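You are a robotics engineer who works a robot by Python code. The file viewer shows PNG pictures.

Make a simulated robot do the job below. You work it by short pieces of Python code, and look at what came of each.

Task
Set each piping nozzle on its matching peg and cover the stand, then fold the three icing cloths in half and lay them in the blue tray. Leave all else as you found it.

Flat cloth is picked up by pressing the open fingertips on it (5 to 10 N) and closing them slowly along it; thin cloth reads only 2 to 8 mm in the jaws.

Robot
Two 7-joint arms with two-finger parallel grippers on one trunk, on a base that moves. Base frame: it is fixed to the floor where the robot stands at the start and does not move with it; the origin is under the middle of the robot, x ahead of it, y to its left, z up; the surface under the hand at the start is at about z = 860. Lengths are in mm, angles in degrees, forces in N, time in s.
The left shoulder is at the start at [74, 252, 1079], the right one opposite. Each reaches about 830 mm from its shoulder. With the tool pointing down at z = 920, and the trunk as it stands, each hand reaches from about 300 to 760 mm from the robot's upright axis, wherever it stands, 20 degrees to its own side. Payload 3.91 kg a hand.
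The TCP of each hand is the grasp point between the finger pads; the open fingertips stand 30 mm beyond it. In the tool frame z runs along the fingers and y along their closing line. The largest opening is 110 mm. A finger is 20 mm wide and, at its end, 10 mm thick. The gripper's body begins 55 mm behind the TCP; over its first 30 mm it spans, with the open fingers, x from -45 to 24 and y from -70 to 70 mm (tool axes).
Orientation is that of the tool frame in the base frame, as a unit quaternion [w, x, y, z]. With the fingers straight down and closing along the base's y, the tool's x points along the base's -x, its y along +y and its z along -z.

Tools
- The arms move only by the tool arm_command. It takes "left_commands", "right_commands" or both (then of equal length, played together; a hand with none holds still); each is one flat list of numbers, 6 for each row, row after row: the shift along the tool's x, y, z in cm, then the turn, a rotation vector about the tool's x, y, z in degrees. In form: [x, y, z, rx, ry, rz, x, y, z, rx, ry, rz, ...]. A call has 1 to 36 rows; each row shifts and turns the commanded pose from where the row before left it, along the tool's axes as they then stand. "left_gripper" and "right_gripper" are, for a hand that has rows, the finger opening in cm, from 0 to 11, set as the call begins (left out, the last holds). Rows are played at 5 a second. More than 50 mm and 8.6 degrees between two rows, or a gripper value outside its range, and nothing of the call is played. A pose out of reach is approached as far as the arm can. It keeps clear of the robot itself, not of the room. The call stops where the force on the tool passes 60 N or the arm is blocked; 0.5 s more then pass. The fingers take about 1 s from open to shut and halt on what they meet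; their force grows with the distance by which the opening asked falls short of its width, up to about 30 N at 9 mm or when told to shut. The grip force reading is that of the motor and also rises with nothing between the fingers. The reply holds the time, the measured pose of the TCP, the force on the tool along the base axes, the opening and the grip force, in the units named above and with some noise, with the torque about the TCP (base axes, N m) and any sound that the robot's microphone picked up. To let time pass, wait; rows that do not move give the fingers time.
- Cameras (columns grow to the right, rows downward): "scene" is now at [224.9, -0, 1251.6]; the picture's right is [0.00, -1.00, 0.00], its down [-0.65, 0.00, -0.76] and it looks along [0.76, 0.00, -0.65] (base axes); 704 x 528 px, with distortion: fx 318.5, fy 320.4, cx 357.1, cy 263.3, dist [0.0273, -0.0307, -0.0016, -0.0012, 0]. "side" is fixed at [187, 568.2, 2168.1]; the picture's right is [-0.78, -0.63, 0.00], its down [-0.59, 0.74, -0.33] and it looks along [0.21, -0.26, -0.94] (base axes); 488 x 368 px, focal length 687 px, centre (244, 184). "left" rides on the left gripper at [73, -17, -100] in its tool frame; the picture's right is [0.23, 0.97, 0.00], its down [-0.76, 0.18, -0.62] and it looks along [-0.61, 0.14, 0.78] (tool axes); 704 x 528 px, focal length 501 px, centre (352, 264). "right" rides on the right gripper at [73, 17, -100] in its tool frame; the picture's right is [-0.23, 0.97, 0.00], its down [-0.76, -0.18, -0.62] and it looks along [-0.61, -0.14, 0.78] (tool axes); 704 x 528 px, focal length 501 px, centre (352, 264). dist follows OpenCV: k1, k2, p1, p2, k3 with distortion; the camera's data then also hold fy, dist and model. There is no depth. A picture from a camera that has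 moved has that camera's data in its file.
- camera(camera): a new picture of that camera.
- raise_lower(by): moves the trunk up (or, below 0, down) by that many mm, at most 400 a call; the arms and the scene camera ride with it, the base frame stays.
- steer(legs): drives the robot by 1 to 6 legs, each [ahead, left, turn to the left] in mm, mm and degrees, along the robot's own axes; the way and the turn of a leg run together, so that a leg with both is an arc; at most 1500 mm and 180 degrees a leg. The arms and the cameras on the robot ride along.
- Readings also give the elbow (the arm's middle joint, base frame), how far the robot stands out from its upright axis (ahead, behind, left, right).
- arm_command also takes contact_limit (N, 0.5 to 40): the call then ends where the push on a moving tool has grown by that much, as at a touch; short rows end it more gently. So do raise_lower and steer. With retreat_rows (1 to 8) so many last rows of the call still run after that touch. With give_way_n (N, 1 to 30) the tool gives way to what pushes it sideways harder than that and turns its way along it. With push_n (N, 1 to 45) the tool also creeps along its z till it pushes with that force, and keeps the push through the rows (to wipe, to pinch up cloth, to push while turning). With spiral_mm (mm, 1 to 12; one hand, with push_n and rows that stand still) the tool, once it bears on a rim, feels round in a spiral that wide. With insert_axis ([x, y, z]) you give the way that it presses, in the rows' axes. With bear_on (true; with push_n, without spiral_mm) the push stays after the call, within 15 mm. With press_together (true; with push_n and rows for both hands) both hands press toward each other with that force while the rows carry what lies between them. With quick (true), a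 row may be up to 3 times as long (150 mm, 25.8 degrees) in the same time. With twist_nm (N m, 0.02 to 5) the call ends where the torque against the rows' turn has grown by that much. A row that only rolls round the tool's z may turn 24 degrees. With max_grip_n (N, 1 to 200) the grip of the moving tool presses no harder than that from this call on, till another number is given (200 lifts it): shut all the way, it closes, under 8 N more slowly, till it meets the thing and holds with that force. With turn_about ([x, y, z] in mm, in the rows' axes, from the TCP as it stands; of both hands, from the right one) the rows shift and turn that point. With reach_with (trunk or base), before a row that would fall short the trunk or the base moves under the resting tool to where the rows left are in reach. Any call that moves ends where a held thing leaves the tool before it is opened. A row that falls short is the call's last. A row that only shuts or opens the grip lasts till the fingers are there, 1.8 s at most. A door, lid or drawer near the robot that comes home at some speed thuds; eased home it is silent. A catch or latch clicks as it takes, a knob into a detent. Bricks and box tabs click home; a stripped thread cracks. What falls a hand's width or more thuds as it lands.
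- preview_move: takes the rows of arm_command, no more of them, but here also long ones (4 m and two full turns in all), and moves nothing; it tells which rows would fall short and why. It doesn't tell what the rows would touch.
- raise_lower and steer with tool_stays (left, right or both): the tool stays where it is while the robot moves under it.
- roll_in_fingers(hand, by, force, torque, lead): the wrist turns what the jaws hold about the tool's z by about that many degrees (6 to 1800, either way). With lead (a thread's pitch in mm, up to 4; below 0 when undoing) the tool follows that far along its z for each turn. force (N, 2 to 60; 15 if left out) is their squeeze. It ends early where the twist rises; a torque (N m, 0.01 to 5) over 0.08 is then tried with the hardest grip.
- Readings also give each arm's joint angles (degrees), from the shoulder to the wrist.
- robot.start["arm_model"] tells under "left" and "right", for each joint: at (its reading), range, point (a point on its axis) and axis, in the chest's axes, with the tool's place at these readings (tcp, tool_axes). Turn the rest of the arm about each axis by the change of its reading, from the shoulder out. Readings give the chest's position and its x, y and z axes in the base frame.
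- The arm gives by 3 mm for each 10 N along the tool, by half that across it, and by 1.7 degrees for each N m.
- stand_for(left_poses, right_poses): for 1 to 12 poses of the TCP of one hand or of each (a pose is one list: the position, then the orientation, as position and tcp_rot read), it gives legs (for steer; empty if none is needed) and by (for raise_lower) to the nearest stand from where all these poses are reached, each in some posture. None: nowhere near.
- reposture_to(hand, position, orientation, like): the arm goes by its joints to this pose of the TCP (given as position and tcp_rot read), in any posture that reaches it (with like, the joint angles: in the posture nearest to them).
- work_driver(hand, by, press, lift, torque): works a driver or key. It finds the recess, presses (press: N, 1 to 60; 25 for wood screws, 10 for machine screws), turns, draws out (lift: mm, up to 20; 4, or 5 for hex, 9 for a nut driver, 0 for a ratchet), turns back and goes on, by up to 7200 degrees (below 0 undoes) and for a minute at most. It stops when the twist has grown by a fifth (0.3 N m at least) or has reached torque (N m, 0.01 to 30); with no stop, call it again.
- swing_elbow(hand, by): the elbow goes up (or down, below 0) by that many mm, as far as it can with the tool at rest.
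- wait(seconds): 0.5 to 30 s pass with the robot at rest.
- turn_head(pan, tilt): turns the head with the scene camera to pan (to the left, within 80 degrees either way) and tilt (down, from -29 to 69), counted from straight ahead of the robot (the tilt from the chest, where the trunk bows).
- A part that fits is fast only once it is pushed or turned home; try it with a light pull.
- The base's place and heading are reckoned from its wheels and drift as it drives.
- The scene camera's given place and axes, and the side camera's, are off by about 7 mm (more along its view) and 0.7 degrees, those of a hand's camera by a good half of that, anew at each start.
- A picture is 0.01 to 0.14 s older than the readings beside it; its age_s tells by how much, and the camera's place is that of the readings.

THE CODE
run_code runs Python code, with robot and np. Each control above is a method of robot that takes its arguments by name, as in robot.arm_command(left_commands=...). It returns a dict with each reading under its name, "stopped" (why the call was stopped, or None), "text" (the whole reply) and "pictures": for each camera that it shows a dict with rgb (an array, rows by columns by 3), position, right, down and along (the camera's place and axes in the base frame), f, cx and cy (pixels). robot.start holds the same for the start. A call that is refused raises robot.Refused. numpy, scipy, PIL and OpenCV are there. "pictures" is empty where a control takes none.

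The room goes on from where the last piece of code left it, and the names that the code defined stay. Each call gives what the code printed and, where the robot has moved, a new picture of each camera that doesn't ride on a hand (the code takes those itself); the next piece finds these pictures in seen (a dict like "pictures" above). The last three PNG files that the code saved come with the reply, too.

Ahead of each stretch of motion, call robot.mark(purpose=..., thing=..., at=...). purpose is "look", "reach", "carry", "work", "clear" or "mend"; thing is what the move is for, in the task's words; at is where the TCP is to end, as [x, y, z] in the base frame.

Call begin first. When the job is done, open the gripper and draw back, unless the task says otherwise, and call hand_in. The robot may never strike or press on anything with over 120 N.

Request:
begin()

```text
The code runs in /workdir/runs/start0.
t: 0.0
left_position: [325.7, 285.0, 1111.7]
left_tcp_rot: [-0.003, 0.001, 1.0, -0.002]
left_ft_force: [0.0, 0.0, 0.0]
left_moment: [0.0, 0.0, 0.0]
left_grip_width: 110.0
left_grasp_force: 0.1
left_joint angles: [16.3, 120.3, 50.3, 127.2, -46.7, 95.0, -123.4]
left_elbow: [141.0, 527.9, 1255.1]
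right_position: [366.3, 2.2, 1150.3]
right_tcp_rot: [-0.002, 0.004, 1.0, -0.003]
right_ft_force: [0.0, 0.0, 0.0]
right_moment: [0.0, 0.0, 0.0]
right_grip_width: 110.0
right_grasp_force: 0.2
right_joint angles: [154.8, 12.6, -80.4, 97.3, -54.5, 101.1, -88.5]
right_elbow: [347.9, -296.0, 1266.1]
trunk travel left (down, up): [-342.0, 172.0]
robot x, y, heading: [2.8, -0.2, 0.1]
stands out: [430.0, 310.0, 600.0, 350.0]
chest position: [57.4, 0.2, 1088.9]
chest axes: [[0.8551, 0.0, -0.5184], [0.0, 1.0, 0.0], [0.5184, 0.0, 0.8551]]
head pan, tilt: [0.0, 40.5]
at 0 s; pictures: scene, side
```

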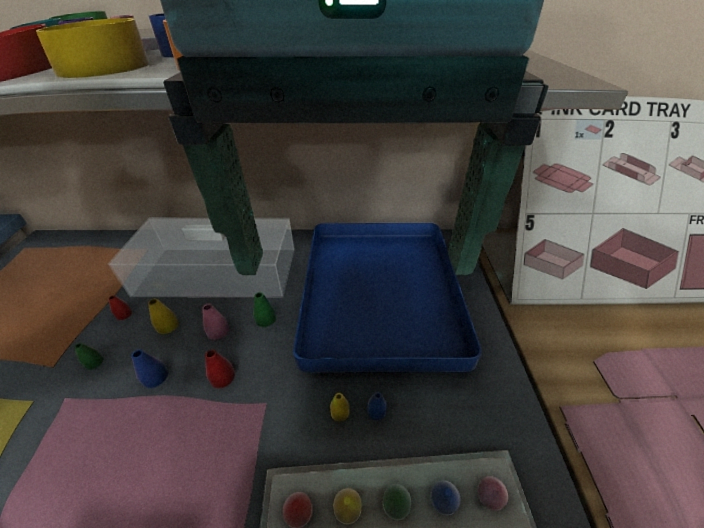

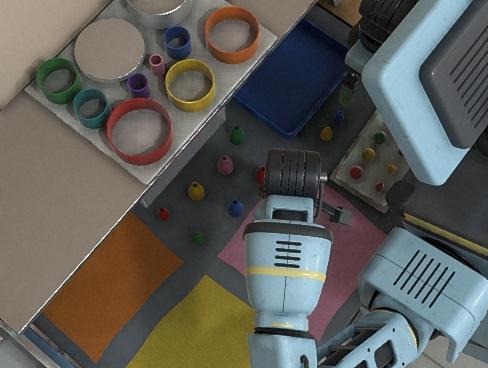

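```python
import numpy as np, cv2
from PIL import Image
print(robot.start.keys())
for k,v in robot.start.items():
    if k not in('pictures',): print(k, v)
P={}
for c in ['scene','side','left','right']:
    r=robot.camera(camera=c)
    p=r['pictures'][c]; P[c]=p
    print(c,{k:v for k,v in p.items() if k!='rgb'})
def save(p,name,s=1.0,gamma=1.0):
    im=p['rgb'] if isinstance(p,dict) else p
    im=(255*(im/255.)**gamma).astype(np.uint8)
    im=cv2.resize(im,None,fx=s,fy=s,interpolation=cv2.INTER_CUBIC)
    Image.fromarray(im).save(name)
save(P['scene'],'scene.png',2,0.7);save(P['left'],'left.png',1.5,0.8);save(P['right'],'right.png',1.5,0.8)
```

```text
dict_keys(['stopped', 'text', 't', 'left_position', 'left_tcp_rot', 'left_ft_force', 'left_moment', 'left_grip_width', 'left_grasp_force', 'left_joint angles', 'left_elbow', 'right_position', 'right_tcp_rot', 'right_ft_force', 'right_moment', 'right_grip_width', 'right_grasp_force', 'right_joint angles', 'right_elbow', 'trunk travel left (down, up)', 'robot x, y, heading', 'stands out', 'chest position', 'chest axes', 'head pan, tilt', 'pictures', 'arm_model'])
stopped None
text t: 0.0
left_position: [325.7, 285.0, 1111.7]
left_tcp_rot: [-0.003, 0.001, 1.0, -0.002]
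left_ft_force: [0.0, 0.0, 0.0]
left_moment: [0.0, 0.0, 0.0]
left_grip_width: 110.0
left_grasp_force: 0.1
left_joint angles: [16.3, 120.3, 50.3, 127.2, -46.7, 95.0, -123.4]
left_elbow: [141.0, 527.9, 1255.1]
right_position: [366.3, 2.2, 1150.3]
right_tcp_rot: [-0.002, 0.004, 1.0, -0.003]
right_ft_force: [0.0, 0.0, 0.0]
right_moment: [0.0, 0.0, 0.0]
right_grip_width: 110.0
right_grasp_force: 0.2
right_joint angles: [154.8, 12.6, -80.4, 97.3, -54.5, 101.1, -88.5]
right_elbow: [347.9, -296.0, 1266.1]
trunk travel left (down, up): [-342.0, 172.0]
robot x, y, heading: [2.8, -0.2, 0.1]
stands out: [430.0, 310.0, 600.0, 350.0]
chest position: [57.4, 0.2, 1088.9]
chest axes: [[0.8551, 0.0, -0.5184], [0.0, 1.0, 0.0], [0.5184, 0.0, 0.8551]]
head pan, tilt: [0.0, 40.5]
t 0.0
left_position [325.7, 285.0, 1111.7]
left_tcp_rot [-0.003, 0.001, 1.0, -0.002]
left_ft_force [0.0, 0.0, 0.0]
left_moment [0.0, 0.0, 0.0]
left_grip_width 110.0
left_grasp_force 0.1
left_joint angles [16.3, 120.3, 50.3, 127.2, -46.7, 95.0, -123.4]
left_elbow [141.0, 527.9, 1255.1]
right_position [366.3, 2.2, 1150.3]
right_tcp_rot [-0.002, 0.004, 1.0, -0.003]
right_ft_force [0.0, 0.0, 0.0]
right_moment [0.0, 0.0, 0.0]
right_grip_width 110.0
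right_grasp_force 0.2
right_joint angles [154.8, 12.6, -80.4, 97.3, -54.5, 101.1, -88.5]
right_elbow [347.9, -296.0, 1266.1]
trunk travel left (down, up) [-342.0, 172.0]
robot x, y, heading [2.8, -0.2, 0.1]
stands out [430.0, 310.0, 600.0, 350.0]
chest position [57.4, 0.2, 1088.9]
chest axes [[0.8551, 0.0, -0.5184], [0.0, 1.0, 0.0], [0.5184, 0.0, 0.8551]]
head pan, tilt [0.0, 40.5]
arm_model {'left': {'at': [16.31, 120.33, 50.3, 127.25, -46.72, 94.95, -123.44], 'range': [[-66.0, 170.0], [-23.0, 147.0], [-147.0, 147.0], [2.0, 144.0], [-164.0, 164.0], [-115.0, 115.0], [-172.0, 172.0]], 'point': [[20.0, 182.0, 0.0], [20.0, 252.0, 0.0], [5.8, 338.2, 48.4], [-14.4, 527.6, 185.8], [31.8, 459.4, 247.3], [120.6, 285.7, 321.8], [148.8, 285.5, 274.6]], 'axis': [[0.0, -1.0, 0.0], [0.9597, 0.0, 0.2809], [0.1418, -0.8632, -0.4846], [0.8933, 0.3225, -0.313], [-0.4253, 0.8317, -0.3569], [0.7182, 0.5501, 0.4262], [-0.512, 0.003, 0.859]], 'slides': [False, False, False, False, False, False, False], 'tcp': [217.9, 285.1, 158.6], 'tool_axes': [[-0.859, 0.0012, -0.512], [0.0025, 1.0, -0.0019], [0.512, -0.003, -0.859]]}, 'right': {'at': [154.76, 12.61, -80.39, 97.3, -54.47, 101.09, -88.53], 'range': [[-66.0, 170.0], [-23.0, 147.0], [-147.0, 147.0], [2.0, 144.0], [-164.0, 164.0], [-115.0, 115.0], [-172.0, 172.0]], 'point': [[20.0, -182.0, 0.0], [20.0, -252.0, 0.0], [61.5, -273.8, 88.1], [156.7, -295.8, 301.7], [157.9, -202.1, 343.9], [134.6, 3.1, 375.6], [162.9, 2.8, 328.4]], 'axis': [[0.0, -1.0, 0.0], [0.9045, 0.0, -0.4264], [0.4161, -0.2183, 0.8827], [-0.9074, -0.1629, 0.3875], [-0.1116, 0.9821, 0.1515], [-0.8571, -0.018, -0.5149], [0.515, -0.0051, -0.8572]], 'slides': [False, False, False, False, False, False, False], 'tcp': [232.5, 2.1, 212.7], 'tool_axes': [[-0.8571, 0.0077, -0.5151], [0.0092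, 1.0, -0.0004], [0.515, -0.0051, -0.8572]]}}
scene {'position': array([ 224.9,   -0. , 1251.6]), 'right': array([ 0., -1.,  0.]), 'down': array([-0.6498,  0.    , -0.7601]), 'along': array([ 0.7601,  0.    , -0.6498]), 'f': 318.5, 'cx': 357.1, 'cy': 263.3, 'fy': 320.4, 'dist': array([ 0.0273, -0.0307, -0.0016, -0.0012,  0.    ]), 'model': 'radial', 'age_s': 0.119}
side {'position': array([ 187. ,  568.2, 2168.1]), 'right': array([-0.7801, -0.6257,  0.    ]), 'down': array([-0.5904,  0.7361, -0.3311]), 'along': array([ 0.2072, -0.2583, -0.9436]), 'f': 686.7, 'cx': 244.0, 'cy': 184.0, 'age_s': 0.132}
left {'position': array([ 253.1,  267.7, 1212.7]), 'right': array([-2.270e-01,  9.739e-01, -8.000e-04]), 'down': array([0.7656, 0.1788, 0.6181]), 'along': array([ 0.6021,  0.1397, -0.7861]), 'f': 501.1, 'cx': 352.0, 'cy': 264.0, 'age_s': 0.112}
right {'position': array([ 293.6,   20.1, 1250.4]), 'right': array([ 0.2336,  0.9723, -0.0047]), 'down': array([ 0.762 , -0.1801,  0.622 ]), 'along': array([ 0.6039, -0.1489, -0.783 ]), 'f': 501.1, 'cx': 352.0, 'cy': 264.0, 'age_s': 0.119}
at 0 s; pictures: scene.png, left.png, right.png
```

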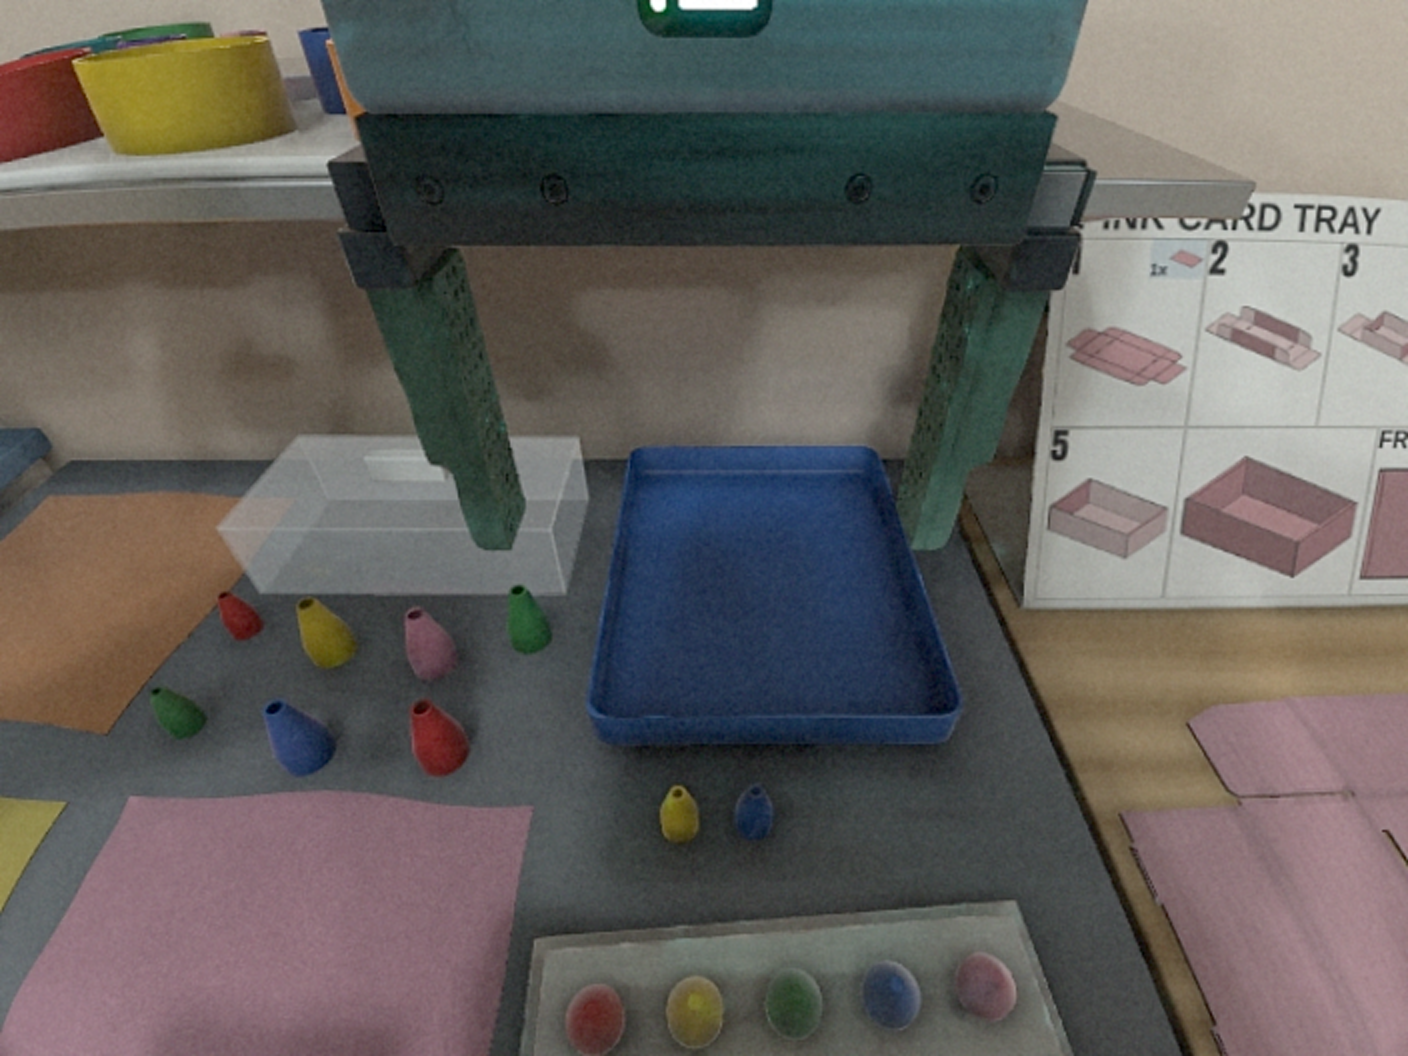

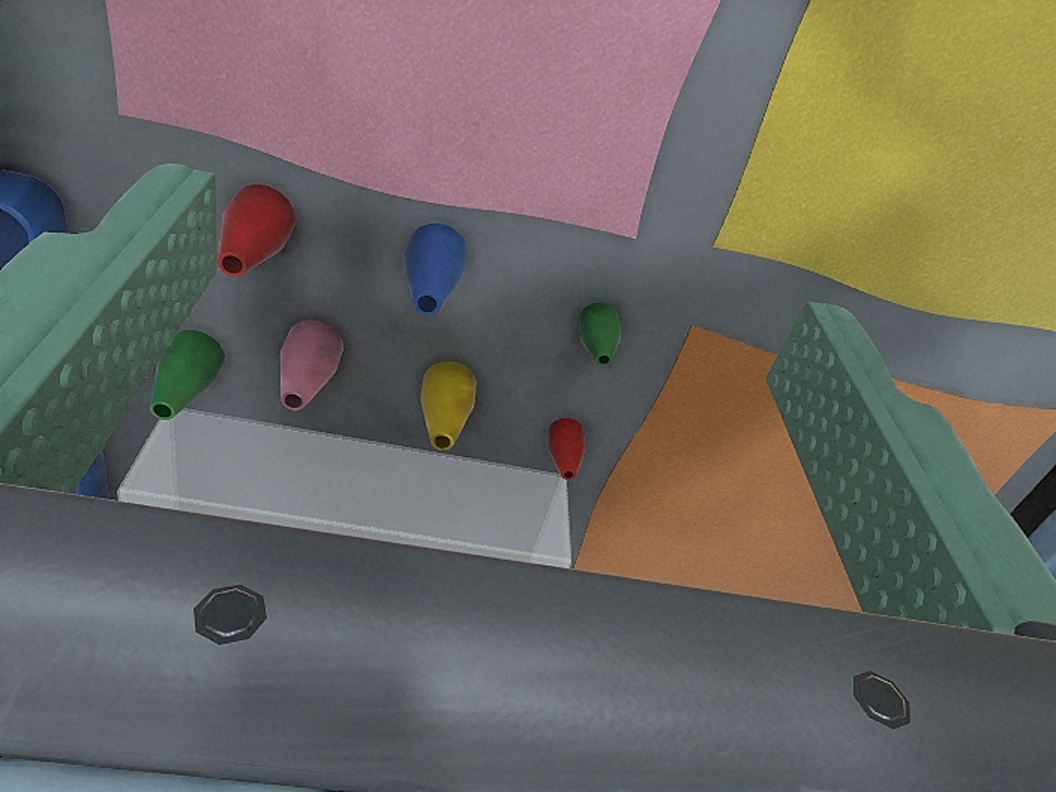

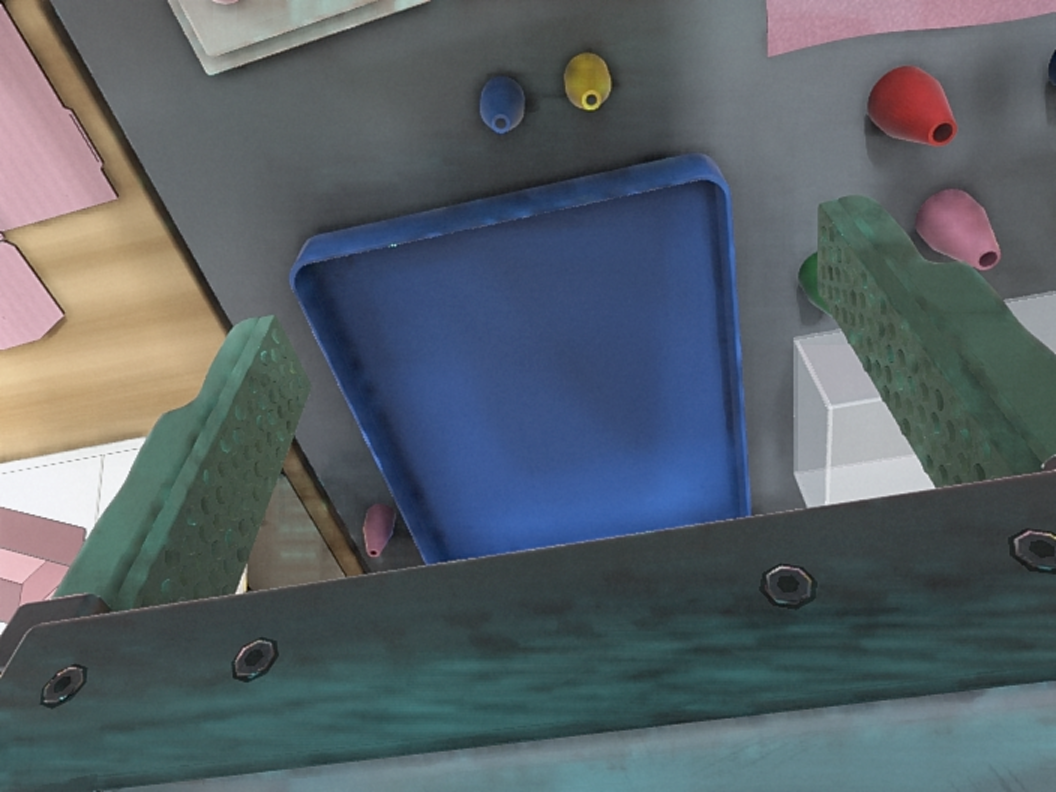

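```python
def ray(p,u,v):
    f=p['f'];fy=p.get('fy',f)
    if 'dist' in p:
        K=np.array([[f,0,p['cx']],[0,fy,p['cy']],[0,0,1.]])
        x,y=cv2.undistortPoints(np.array([[[u,v]]],float),K,np.array(p['dist'],float))[0,0]
    else:
        x,y=(u-p['cx'])/f,(v-p['cy'])/fy
    d=np.array(p['along'])+x*np.array(p['right'])+y*np.array(p['down'])
    return np.array(p['position'],float),d/np.linalg.norm(d)
def onz(p,u,v,z=860):
    o,d=ray(p,u,v);return o+d*(z-o[2])/d[2]
def proj(p,X):
    X=np.atleast_2d(np.array(X,float))-np.array(p['position'])
    c=np.stack([X@p['right'],X@p['down'],X@p['along']],1)
    x=c[:,0]/c[:,2];y=c[:,1]/c[:,2]
    if 'dist' in p:
        k1,k2,p1,p2,k3=p['dist'];r2=x*x+y*y;g=1+k1*r2+k2*r2*r2+k3*r2**3
        x,y=x*g+2*p1*x*y+p2*(r2+2*x*x),y*g+p1*(r2+2*y*y)+2*p2*x*y
    return np.stack([p['cx']+p['f']*x,p['cy']+p.get('fy',p['f'])*y],1)
def tri(obs):
    A=np.zeros((3,3));b=np.zeros(3)
    for p,u,v in obs:
        o,d=ray(p,u,v);M=np.eye(3)-np.outer(d,d);A+=M;b+=M@o
    X=np.linalg.solve(A,b)
    return X,[np.linalg.norm(np.cross(X-ray(p,u,v)[0],ray(p,u,v)[1])) for p,u,v in obs]
def crop(p,name,box,s=4,gamma=0.7):
    x0,y0,x1,y1=box
    im=p['rgb'][y0:y1,x0:x1]
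    save(im,name,s,gamma)
np.set_printoptions(precision=1,suppress=True)
P0=dict(P)
save(P['side'],'side.png',3,0.75)
robot.mark(purpose='look',thing='the stand and the nozzles',at=[366,2,1150])
r=robot.turn_head(pan=0,tilt=66)
print(r['text'])
P1=robot.camera(camera='scene')['pictures']['scene']
save(P1,'scene.png',2,0.7)
robot.mark(purpose='look',thing='the icing cloths',at=[326,285,1112])
r=robot.turn_head(pan=50,tilt=52)
P2=robot.camera(camera='scene')['pictures']['scene']
save(P2,'scene2.png',2,0.7)
print({k:v for k,v in P1.items() if k!='rgb'},{k:v for k,v in P2.items() if k!='rgb'})
```

```text
t: 1.0
left_position: [325.7, 285.0, 1111.7]
left_tcp_rot: [-0.003, 0.001, 1.0, -0.002]
left_ft_force: [0.0, 0.1, 0.1]
left_moment: [0.0, 0.01, 0.0]
left_grip_width: 110.0
left_grasp_force: 0.0
left_joint angles: [16.3, 120.3, 50.3, 127.2, -46.7, 95.0, -123.4]
left_elbow: [141.0, 527.9, 1255.1]
right_position: [366.3, 2.2, 1150.4]
right_tcp_rot: [-0.002, 0.004, 1.0, -0.003]
right_ft_force: [0.0, 0.1, 0.1]
right_moment: [0.0, 0.0, 0.0]
right_grip_width: 110.0
right_grasp_force: 0.0
right_joint angles: [154.8, 12.6, -80.4, 97.3, -54.5, 101.1, -88.5]
right_elbow: [347.9, -296.0, 1266.1]
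trunk travel left (down, up): [-342.0, 172.0]
robot x, y, heading: [2.8, -0.2, 0.1]
stands out: [430.0, 310.0, 600.0, 350.0]
chest position: [57.4, 0.2, 1088.9]
chest axes: [[0.8551, 0.0, -0.5184], [0.0, 1.0, 0.0], [0.5184, 0.0, 0.8551]]
head pan, tilt: [0.0, 43.9]
cut short: leg 1
{'position': array([ 222.1,   -0. , 1246.2]), 'right': array([ 0., -1.,  0.]), 'down': array([-0.7,  0. , -0.7]), 'along': array([ 0.7,  0. , -0.7]), 'f': 318.5, 'cx': 357.1, 'cy': 263.3, 'fy': 320.4, 'dist': array([ 0., -0., -0., -0.,  0.]), 'model': 'radial', 'age_s': 0.122} {'position': array([ 221.9,    2.5, 1245.9]), 'right': array([ 0., -1.,  0.]), 'down': array([-0.7, -0. , -0.7]), 'along': array([ 0.7,  0. , -0.7]), 'f': 318.5, 'cx': 357.1, 'cy': 263.3, 'fy': 320.4, 'dist': array([ 0., -0., -0., -0.,  0.]), 'model': 'radial', 'age_s': 0.138}
at 2 s; pictures: scene, side, side.png, scene.png, scene2.png
```

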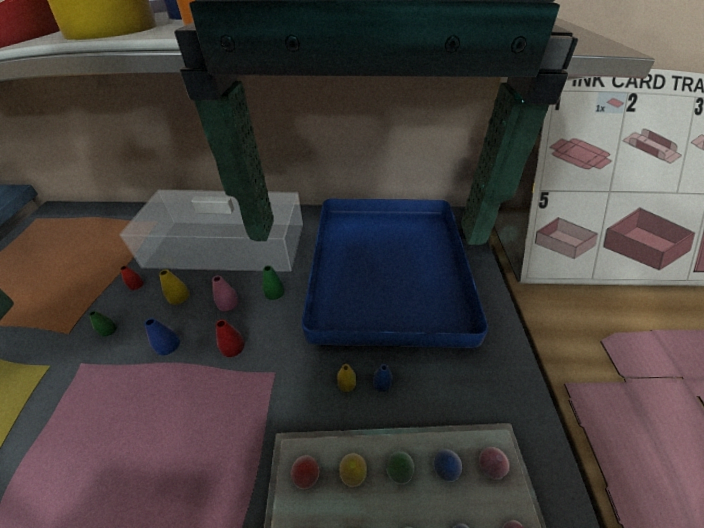

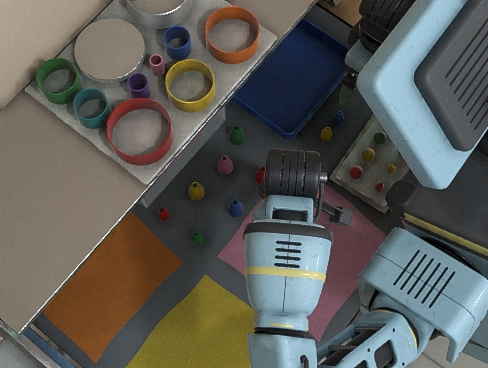

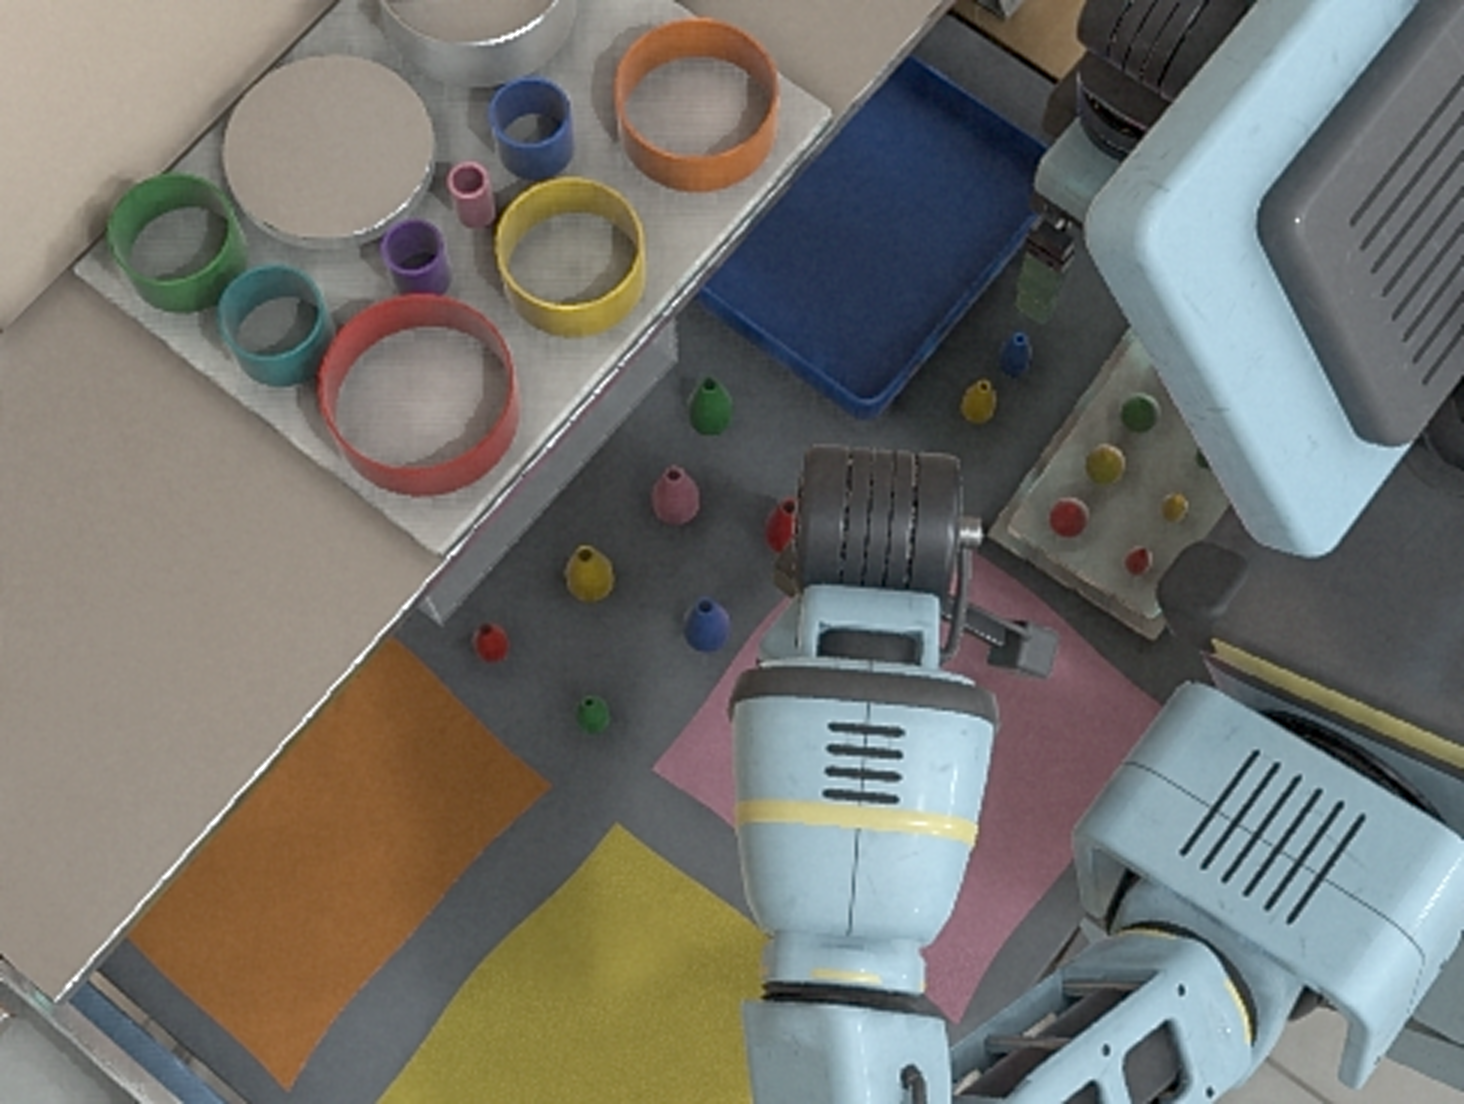

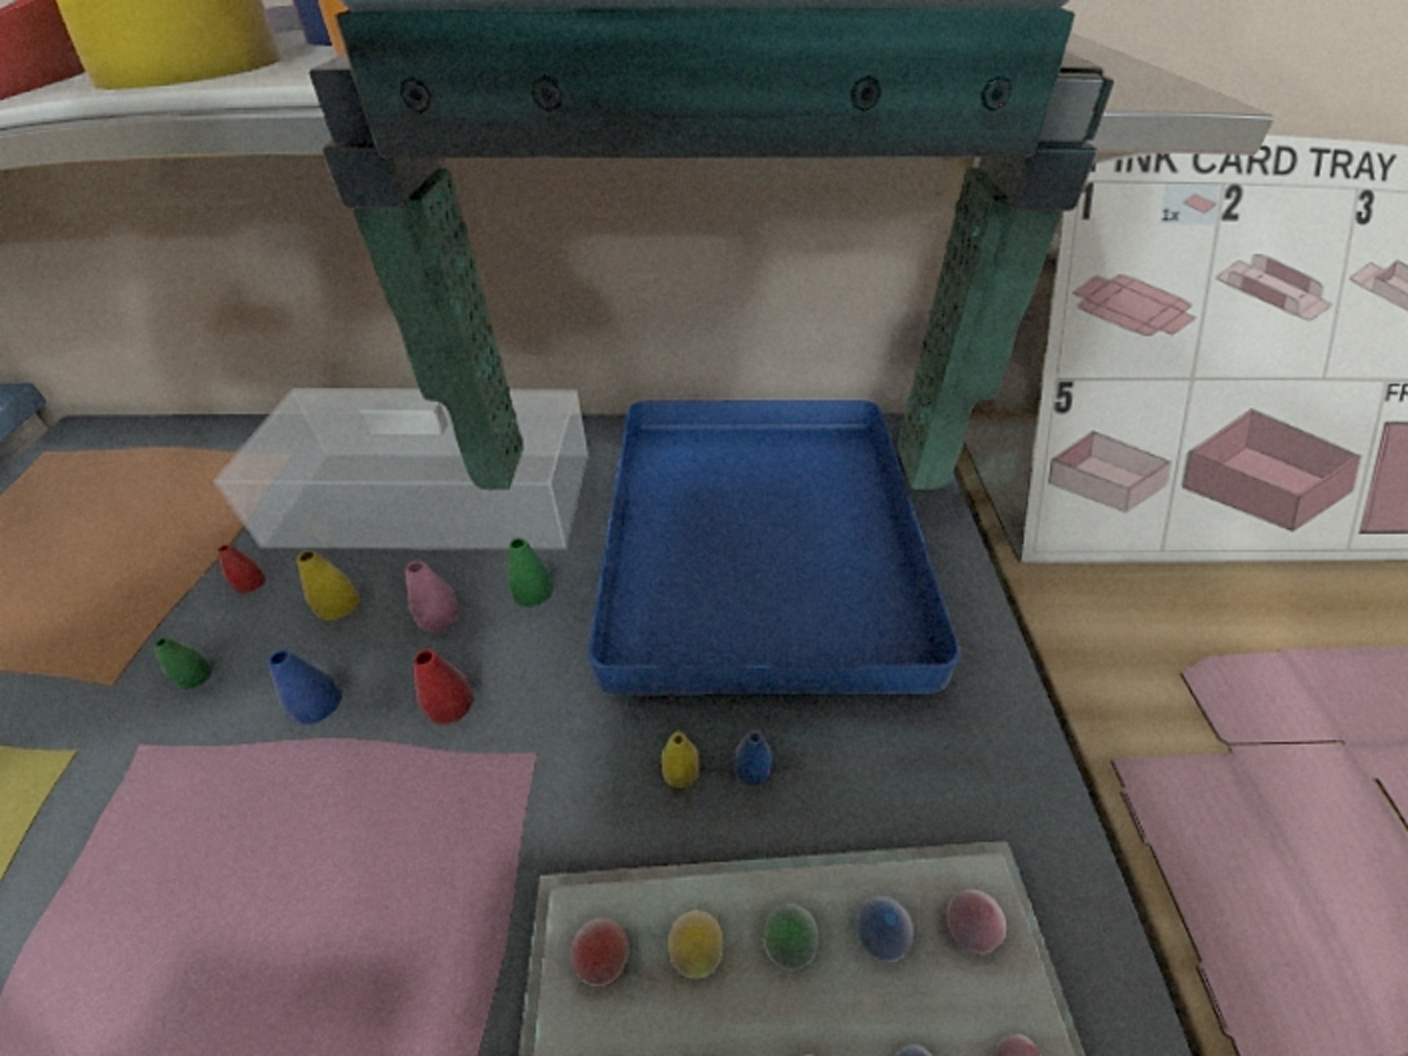

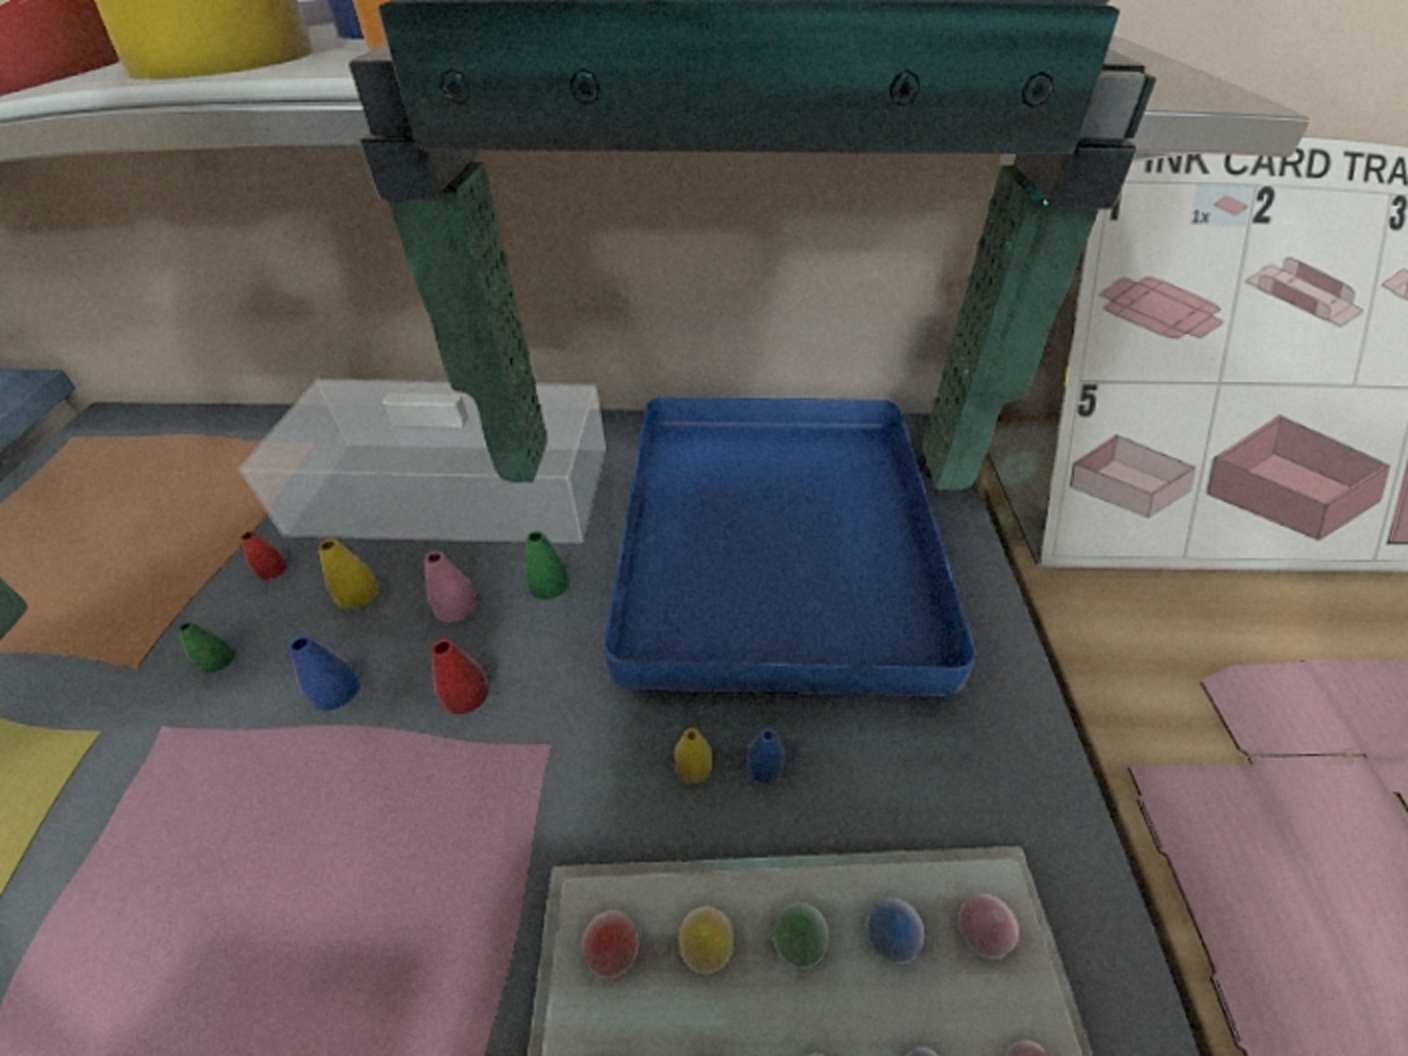

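```python
print(r['text']); print(r['stopped'])
np.set_printoptions(precision=1,suppress=True)
S=P0['scene'];Sd=P0['side'];L0=P0['left'];R0=P0['right']
# nozzle tips: scene(2x), left(1.5x), right(1.5x), side(3x)
obs={
'redS':[(S,224/2,596/2),(L0,568/1.5,474/1.5),(Sd,488/3,628/3)],
'yelL':[(S,306/2,604/2),(L0,442/1.5,441/1.5),(Sd,585/3,552/3)],
'pinkL':[(S,414/2,614/2),(L0,293/1.5,400/1.5),(R0,988/1.5,259/1.5),(Sd,674/3,474/3)],
'grnL':[(S,518/2,591/2),(L0,162/1.5,409/1.5),(Sd,710/3,384/3)],
'grnS':[(S,157/2,691/2),(L0,603/1.5,359/1.5),(Sd,589/3,701/3)],
'bluL':[(S,274/2,708/2),(L0,426/1.5,303/1.5),(Sd,706/3,605/3)],
'redL':[(S,422/2,707/2),(L0,232/1.5,263/1.5),(R0,942/1.5,132/1.5)],
'yelS':[(S,678/2,792/2),(R0,591/1.5,100/1.5),(Sd,984/3,386/3)],
'bluS':[(S,756/2,791/2),(R0,500/1.5,123/1.5),(Sd,1019/3,339/3)],
}
for k,o in obs.items():
    X,e=tri(o);print(k,X,np.array(e))
print('pinkS',onz(R0,374/1.5,552/1.5,893))
print('cover corners',[onz(S,u/2,v/2) for u,v in [(260,592),(566,594),(588,498)]])
print('tray',[onz(S,u/2,v/2,880) for u,v in [(590,715),(960,712),(875,448),(632,448)]])
print('stand',[onz(P1,u/2,v/2,870) for u,v in [(540,878),(1008,843)]])
print('pink cloth',[onz(S,u/2,v/2) for u,v in [(130,797),(532,808)]],onz(Sd,958/3,1022/3),onz(Sd,654/3,770/3))
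print('yellow',onz(Sd,617/3,823/3))
print('orange',[onz(Sd,u/3,v/3) for u,v in [(550,786),(289,1090)]],[onz(S,u/2,v/2) for u,v in [(107,733),(50,495),(295,500)]])
print('shelf corner',tri([(S,1250/2,184/2),(P1,1268/2,117/2)]))
print('shelf board', tri([(S,175/2,50/2),(Sd,570/3,243/3)]))
print('table back', onz(S,70/2,461/2),onz(S,900/2,461/2))
```

```text
t: 2.1
left_position: [325.7, 285.0, 1111.7]
left_tcp_rot: [-0.003, 0.001, 1.0, -0.002]
left_ft_force: [0.0, 0.0, 0.1]
left_moment: [0.0, 0.0, 0.0]
left_grip_width: 110.0
left_grasp_force: 0.1
left_joint angles: [16.3, 120.3, 50.3, 127.2, -46.7, 95.0, -123.4]
left_elbow: [141.0, 527.9, 1255.1]
right_position: [366.3, 2.2, 1150.3]
right_tcp_rot: [-0.002, 0.004, 1.0, -0.003]
right_ft_force: [-0.1, 0.1, -0.1]
right_moment: [-0.01, -0.02, 0.0]
right_grip_width: 110.0
right_grasp_force: 0.1
right_joint angles: [154.8, 12.6, -80.4, 97.3, -54.5, 101.1, -88.5]
right_elbow: [347.9, -296.0, 1266.1]
trunk travel left (down, up): [-342.0, 172.0]
robot x, y, heading: [2.8, -0.2, 0.1]
stands out: [430.0, 310.0, 600.0, 350.0]
chest position: [57.4, 0.2, 1088.9]
chest axes: [[0.8551, 0.0, -0.5184], [0.0, 1.0, 0.0], [0.5184, 0.0, 0.8551]]
head pan, tilt: [1.6, 44.1]
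cut short: leg 1
None
redS [551.9 361.1 899.8] [4.1 6.5 3.8]
yelL [532.5 285.2 912.5] [4.4 7.1 4.3]
pinkL [524.1 205.2 909.5] [6.8 6.8 3.3 2.8]
grnL [545.1 140.2 911.1] [4.8 7.7 3.5]
grnS [468.7 357.4 900. ] [3.6 6.9 4.8]
bluL [447.9 264.2 913.5] [3.4 7.1 5. ]
redL [447.2 174.4 912.5] [5.2 6.4 4.1]
yelS [407.2  21.  893.9] [0.1 1.4 1.3]
bluS [409.8 -24.  889. ] [0.8 2.4 1.7]
pinkS [ 684.5 -190.9  893. ]
cover corners [array([598.4, 380.7, 860. ]), array([596.2, 124.6, 860. ]), array([726.5, 125.7, 860. ])]
tray [array([467.3,  82.7, 880. ]), array([ 469.6, -164.6,  880. ]), array([ 785.2, -168.2,  880. ]), array([785.3,  86. , 880. ])]
stand [array([340.2,  94. , 870. ]), array([ 357.8, -165.1,  870. ])]
pink cloth [array([419.7, 369.9, 860. ]), array([414.5, 113.4, 860. ])] [170.2 364.1 860. ] [419.9 358.7 860. ]
yellow [416.4 400.5 860. ]
orange [array([465.7, 409. , 860. ]), array([467.4, 655.2, 860. ])] [array([464.8, 417. , 860. ]), array([729.9, 667.6, 860. ]), array([722.4, 412.8, 860. ])]
shelf corner (array([ 484.9, -198.4, 1194.5]), [np.float64(0.0790968172104352), np.float64(0.07909681721051193)])
shelf board (array([ 562.4,  232.1, 1229.7]), [np.float64(0.7998332489667938), np.float64(0.7998332489668891)])
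table back [789.1 691.5 860. ] [ 790.4 -199.3  860. ]
at 2 s; pictures: none, as the robot has not moved
```

```python
def plane(p,a,b):
    o,d1=ray(p,*a);_,d2=ray(p,*b);n=np.cross(d1,d2);return o,n/np.linalg.norm(n)
def hit(p,u,v,pl):
    o,d=ray(p,u,v);return o+d*((pl[0]-o)@pl[1])/(d@pl[1])
pl=plane(Sd,(60/3,1000/3),(950/3,10/3))
for uv in [(1250,183),(1150,183),(300,182),(100,188)]:
    print(hit(S,uv[0]/2,uv[1]/2,pl))
X=hit(S,1250/2,183/2,pl)
px=(np.array([X[0],0,0]),np.array([1.,0,0]))
for uv in [(1215,217),(300,220),(100,226)]: print('low',hit(S,uv[0]/2,uv[1]/2,px))
print('left end',onz(Sd,60/3,1000/3,X[2]),onz(Sd,950/3,10/3,X[2]))
print('board',onz(Sd,440/3,553/3,X[2]+10),onz(Sd,830/3,112/3,X[2]+10),onz(Sd,75/3,268/3,X[2]+10))
crop(S,'a.png',(0,0,704,130),2,0.6)
crop(S,'b.png',(90,190,330,310),5,0.6)
crop(Sd,'c.png',(310,90,430,230),7,0.6)
```

```text
[ 506.3 -214.6 1190.2]
[ 506.7 -173.9 1189.4]
[ 507.4  164.6 1189.1]
[ 507.7  248.5 1188.6]
low [ 506.3 -206.3 1177.2]
low [ 506.3  169.8 1175.2]
low [ 506.3  255.8 1174.3]
left end [ 507.9  670.1 1190.2] [ 506.7  -23.4 1190.2]
board [ 512.6  394.6 1200.2] [ 515.4   74.4 1200.2] [ 766.2  395.5 1200.2]
at 2 s; pictures: a.png, b.png, c.png
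```

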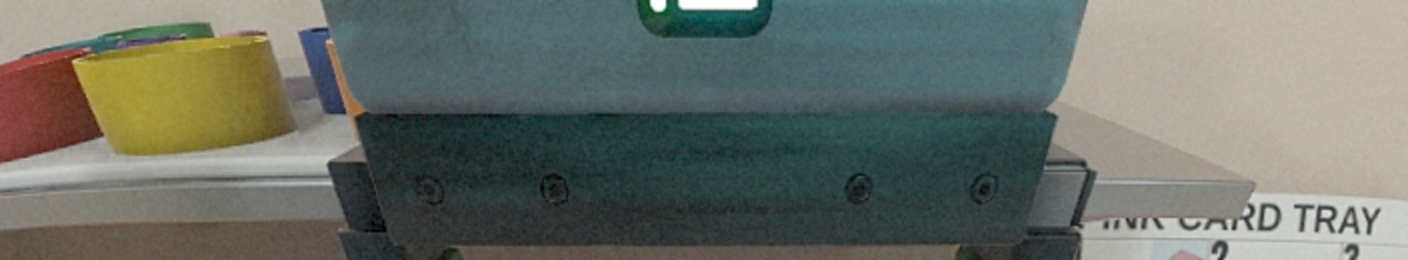

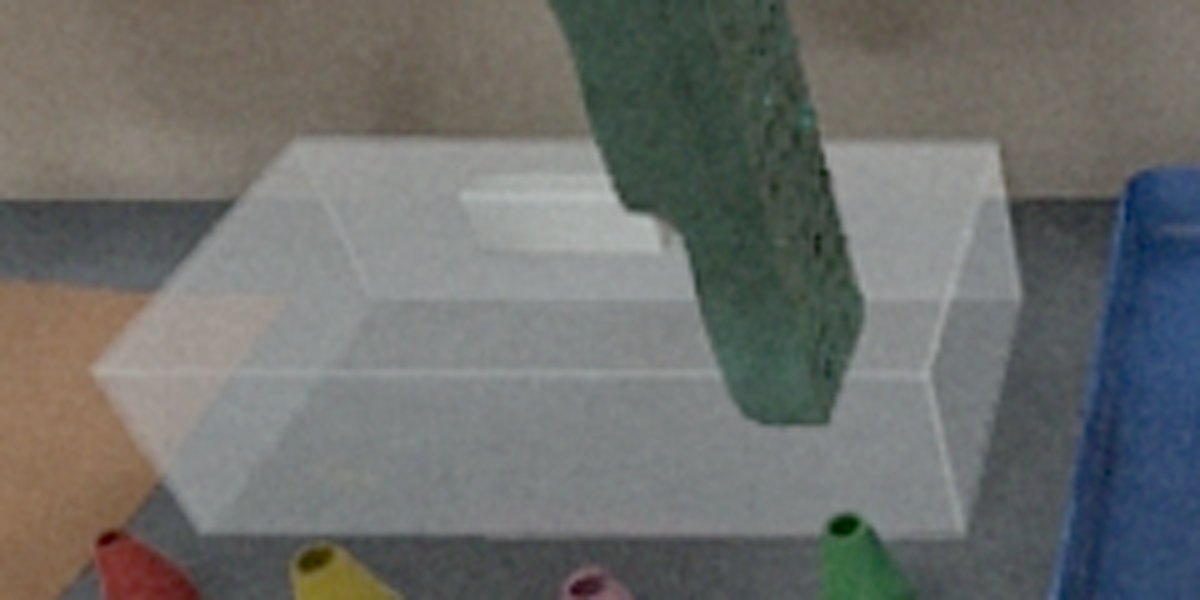

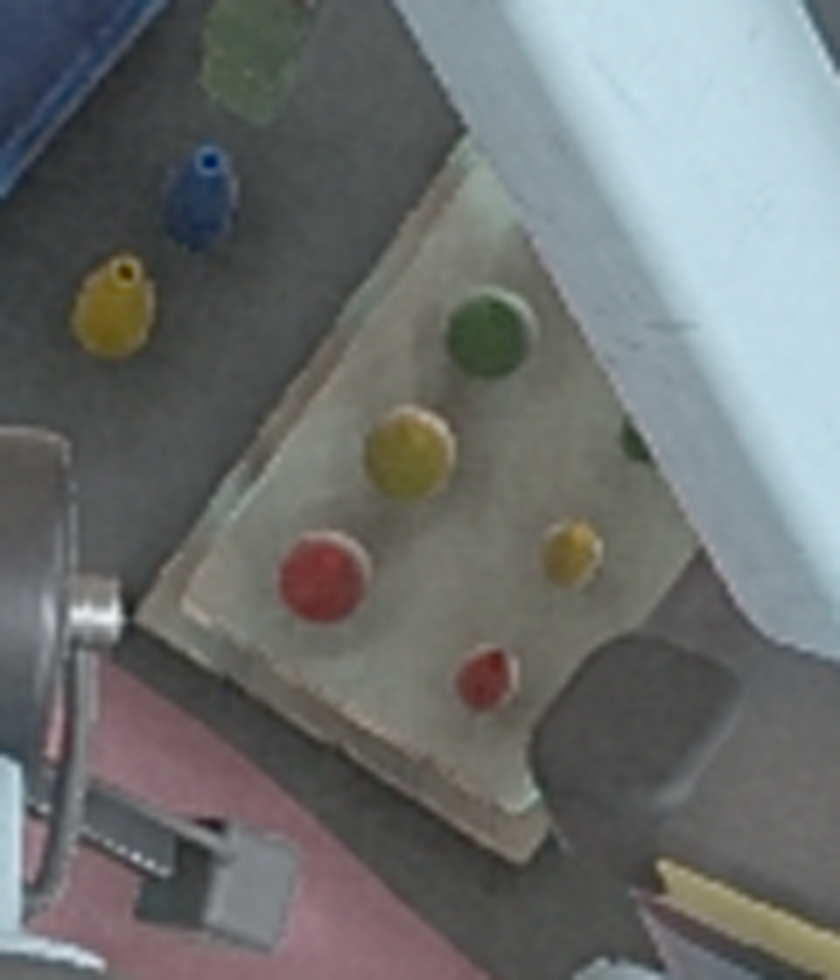

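```python
from scipy.spatial.transform import Rotation as Ro, Slerp
from scipy.optimize import least_squares
RD=np.diag([-1.,1,-1])
def Rz(a): return Ro.from_euler('z',a,degrees=True).as_matrix()
def Ry(a): return Ro.from_euler('y',a,degrees=True).as_matrix()
def Rx(a): return Ro.from_euler('x',a,degrees=True).as_matrix()
def ori(yaw,fwd=0,left=0):
    "yaw about z from default; then lean fingertips forward(+x) by fwd and to the left(+y) by left"
    return Rx(left)@Ry(-fwd)@Rz(yaw)@RD
def q2R(q): return Ro.from_quat([q[1],q[2],q[3],q[0]]).as_matrix()
def R2q(R):
    q=Ro.from_matrix(R).as_quat();return [float(q[3]),float(q[0]),float(q[1]),float(q[2])]
def pose(p,R): return [float(x) for x in p]+R2q(R)
AM=robot.start['arm_model']
last=r
def chest(r): return np.array(r['chest position']),np.array(r['chest axes']).T
def fk(h,q,ch):
    m=AM[h];R=np.eye(3);t=np.zeros(3);pts=[]
    for i in range(7):
        p=np.array(m['point'][i]);a=np.array(m['axis'][i]);a=a/np.linalg.norm(a)
        pts.append(R@p+t)
        Ri=Ro.from_rotvec(a*np.radians(q[i]-m['at'][i])).as_matrix()
        t=R@(p-Ri@p)+t;R=R@Ri
    tcp=R@np.array(m['tcp'])+t;Rt=R@np.array(m['tool_axes']).T
    c,C=ch
    return c+C@tcp,C@Rt,np.array(pts)@C.T+c
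for h in('left','right'):
    p,R,pts=fk(h,r[h+'_joint angles'],chest(r));print(p,R.round(2),pts)
def ik(h,p,R,ch,q0,ez=None,w=0.02):
    rg=np.array(AM[h]['range'])
    def f(q):
        pp,RR,pts=fk(h,q,ch)
        e=[*(pp-p),*(np.degrees(Ro.from_matrix(RR@R.T).as_rotvec())*3),*((q-q0)*w)]
        if ez is not None:e.append(0.2*(pts[3][2]-ez))
        return e
    q0=np.array(q0,float)
    s=least_squares(f,np.clip(q0,rg[:,0]+1,rg[:,1]-1),bounds=(rg[:,0],rg[:,1]))
    pp,RR,pts=fk(h,s.x,ch)
    return s.x,np.linalg.norm(pp-p),pts
Lp=[pose([552,361,895],ori(90)),pose([545,140,895],ori(90)),pose([250,60,910],ori(90)),pose([250,-35,910],ori(90)),pose([320,-125,910],ori(90)),pose([250,60,970],ori(90)),pose([320,-125,980],ori(90))]
Rp=[pose([684,-191,895],ori(-90)),pose([408,21,895],ori(-90)),pose([255,10,910],ori(-90)),pose([260,-130,910],ori(-90)),pose([255,10,970],ori(-90))]
for a in [dict(left_poses=Lp),dict(right_poses=Rp),dict(right_poses=Rp[:2]),dict(right_poses=Rp[1:]),dict(left_poses=Lp,right_poses=Rp)]:
    x=robot.stand_for(**a);print(x['text'] if x else x)
```

```text
[ 326.   285.5 1111.7] [[-1. -0. -0.]
 [-0.  1. -0.]
 [ 0. -0. -1.]] [[  74.5  182.2 1078.5]
 [  74.5  252.2 1078.5]
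 [  87.4  338.4 1127.2]
 [ 141.4  527.9 1255.1]
 [ 212.8  459.8 1283.8]
 [ 327.5  286.2 1301.7]
 [ 327.1  286.  1246.7]]
[ 366.5    2.3 1150.4] [[-1.  0. -0.]
 [ 0.  1. -0.]
 [ 0. -0. -1.]] [[  74.5 -181.8 1078.5]
 [  74.5 -251.8 1078.5]
 [ 155.6 -273.6 1132.4]
 [ 347.7 -295.5 1265.8]
 [ 370.5 -201.8 1301.3]
 [ 367.     3.4 1340.4]
 [ 366.8    3.1 1285.4]]
legs: []
by: 100.0
legs: [[0.0, -150.0, 0.0], [0.0, 0.0, 15.0]]
by: 0.0
legs: [[0.0, 0.0, 30.0]]
by: 100.0
legs: []
by: 100.0
legs: None
by: None
at 2 s; pictures: scene, side
```

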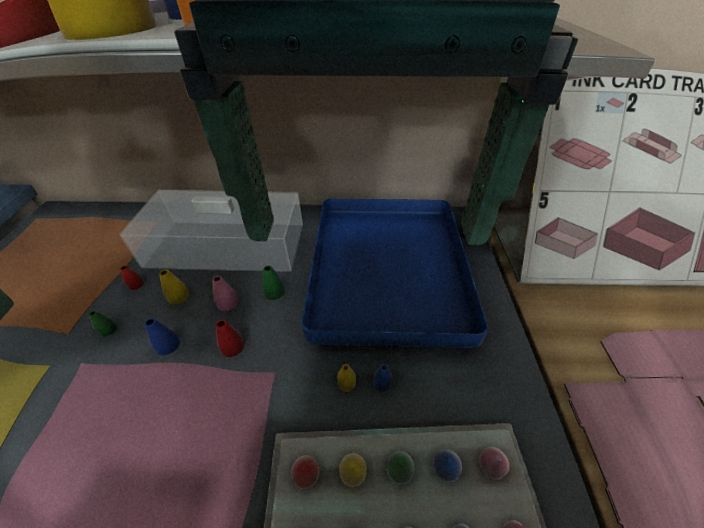

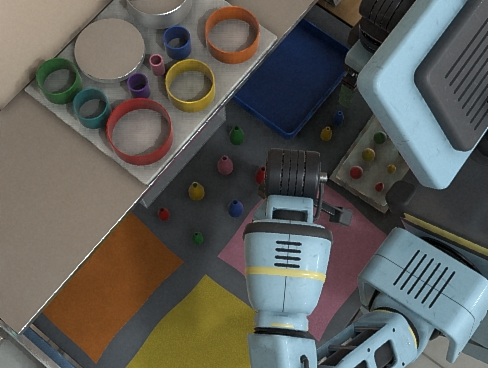

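```python
print('tray rim right',[onz(R0,u/1.5,v/1.5,883) for u,v in [(292,285),(350,410),(424,562)]])
print('tray rim left',[onz(R0,u/1.5,v/1.5,883) for u,v in [(730,200),(750,510)]])
print('table edge',[onz(R0,u/1.5,v/1.5,860) for u,v in [(50,0),(225,320),(368,572)]])
print('sign',onz(S,1025/2,606/2,860),onz(R0,247/1.5,590/1.5,860), onz(R0,142/1.5,438/1.5,860))
for z in (890,895,900): print(onz(R0,374/1.5,552/1.5,z),onz(R0,500/1.5,123/1.5,z),onz(R0,591/1.5,100/1.5,z))
crop(R0,'a.png',(190,290,320,400),8,0.7)
crop(L0,'b.png',(250,130,440,330),6,0.8)
crop(S,'c.png',(60,280,400,440),4,0.6)
for ps in [pose([684,-191,895],ori(-90)),pose([684,-191,930],ori(-90)),pose([684,-191,895],ori(-90,fwd=10)),pose([408,21,895],ori(-90)),pose([410,-24,895],ori(-90)),pose([408,21,895],ori(0)),pose([255,-130,910],ori(-90))]:
    print(ps[:3],robot.stand_for(right_poses=[ps])['text'])
```

```text
tray rim right [array([ 469.4, -159.8,  883. ]), array([ 562. , -162.3,  883. ]), array([ 715., -164.,  883.])]
tray rim left [array([475.3,  82. , 883. ]), array([713.4,  79.2, 883. ])]
table edge [array([ 312.6, -216.9,  860. ]), array([ 493.7, -221.7,  860. ]), array([ 743. , -224.1,  860. ])]
sign [ 582.6 -256.1  860. ] [ 742.2 -331.4  860. ] [ 569.2 -324.5  860. ]
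[ 687.8 -192.7  890. ] [407.4 -22.7 890. ] [406.9  21.3 890. ]
[ 682.3 -189.7  895. ] [405.8 -22.1 895. ] [405.4  21.3 895. ]
[ 676.9 -186.8  900. ] [404.2 -21.5 900. ] [403.8  21.3 900. ]
[684.0, -191.0, 895.0] legs: [[0.0, 0.0, 30.0]]
by: 100.0
[684.0, -191.0, 930.0] legs: [[0.0, 0.0, 30.0]]
by: 100.0
[684.0, -191.0, 895.0] legs: [[0.0, 0.0, 15.0]]
by: 0.0
[408.0, 21.0, 895.0] legs: []
by: 0.0
[410.0, -24.0, 895.0] legs: []
by: 0.0
[408.0, 21.0, 895.0] legs: []
by: 0.0
[255.0, -130.0, 910.0] legs: [[-75.0, 0.0, 0.0]]
by: 0.0
at 2 s; pictures: scene, side, a.png, b.png, c.png
```

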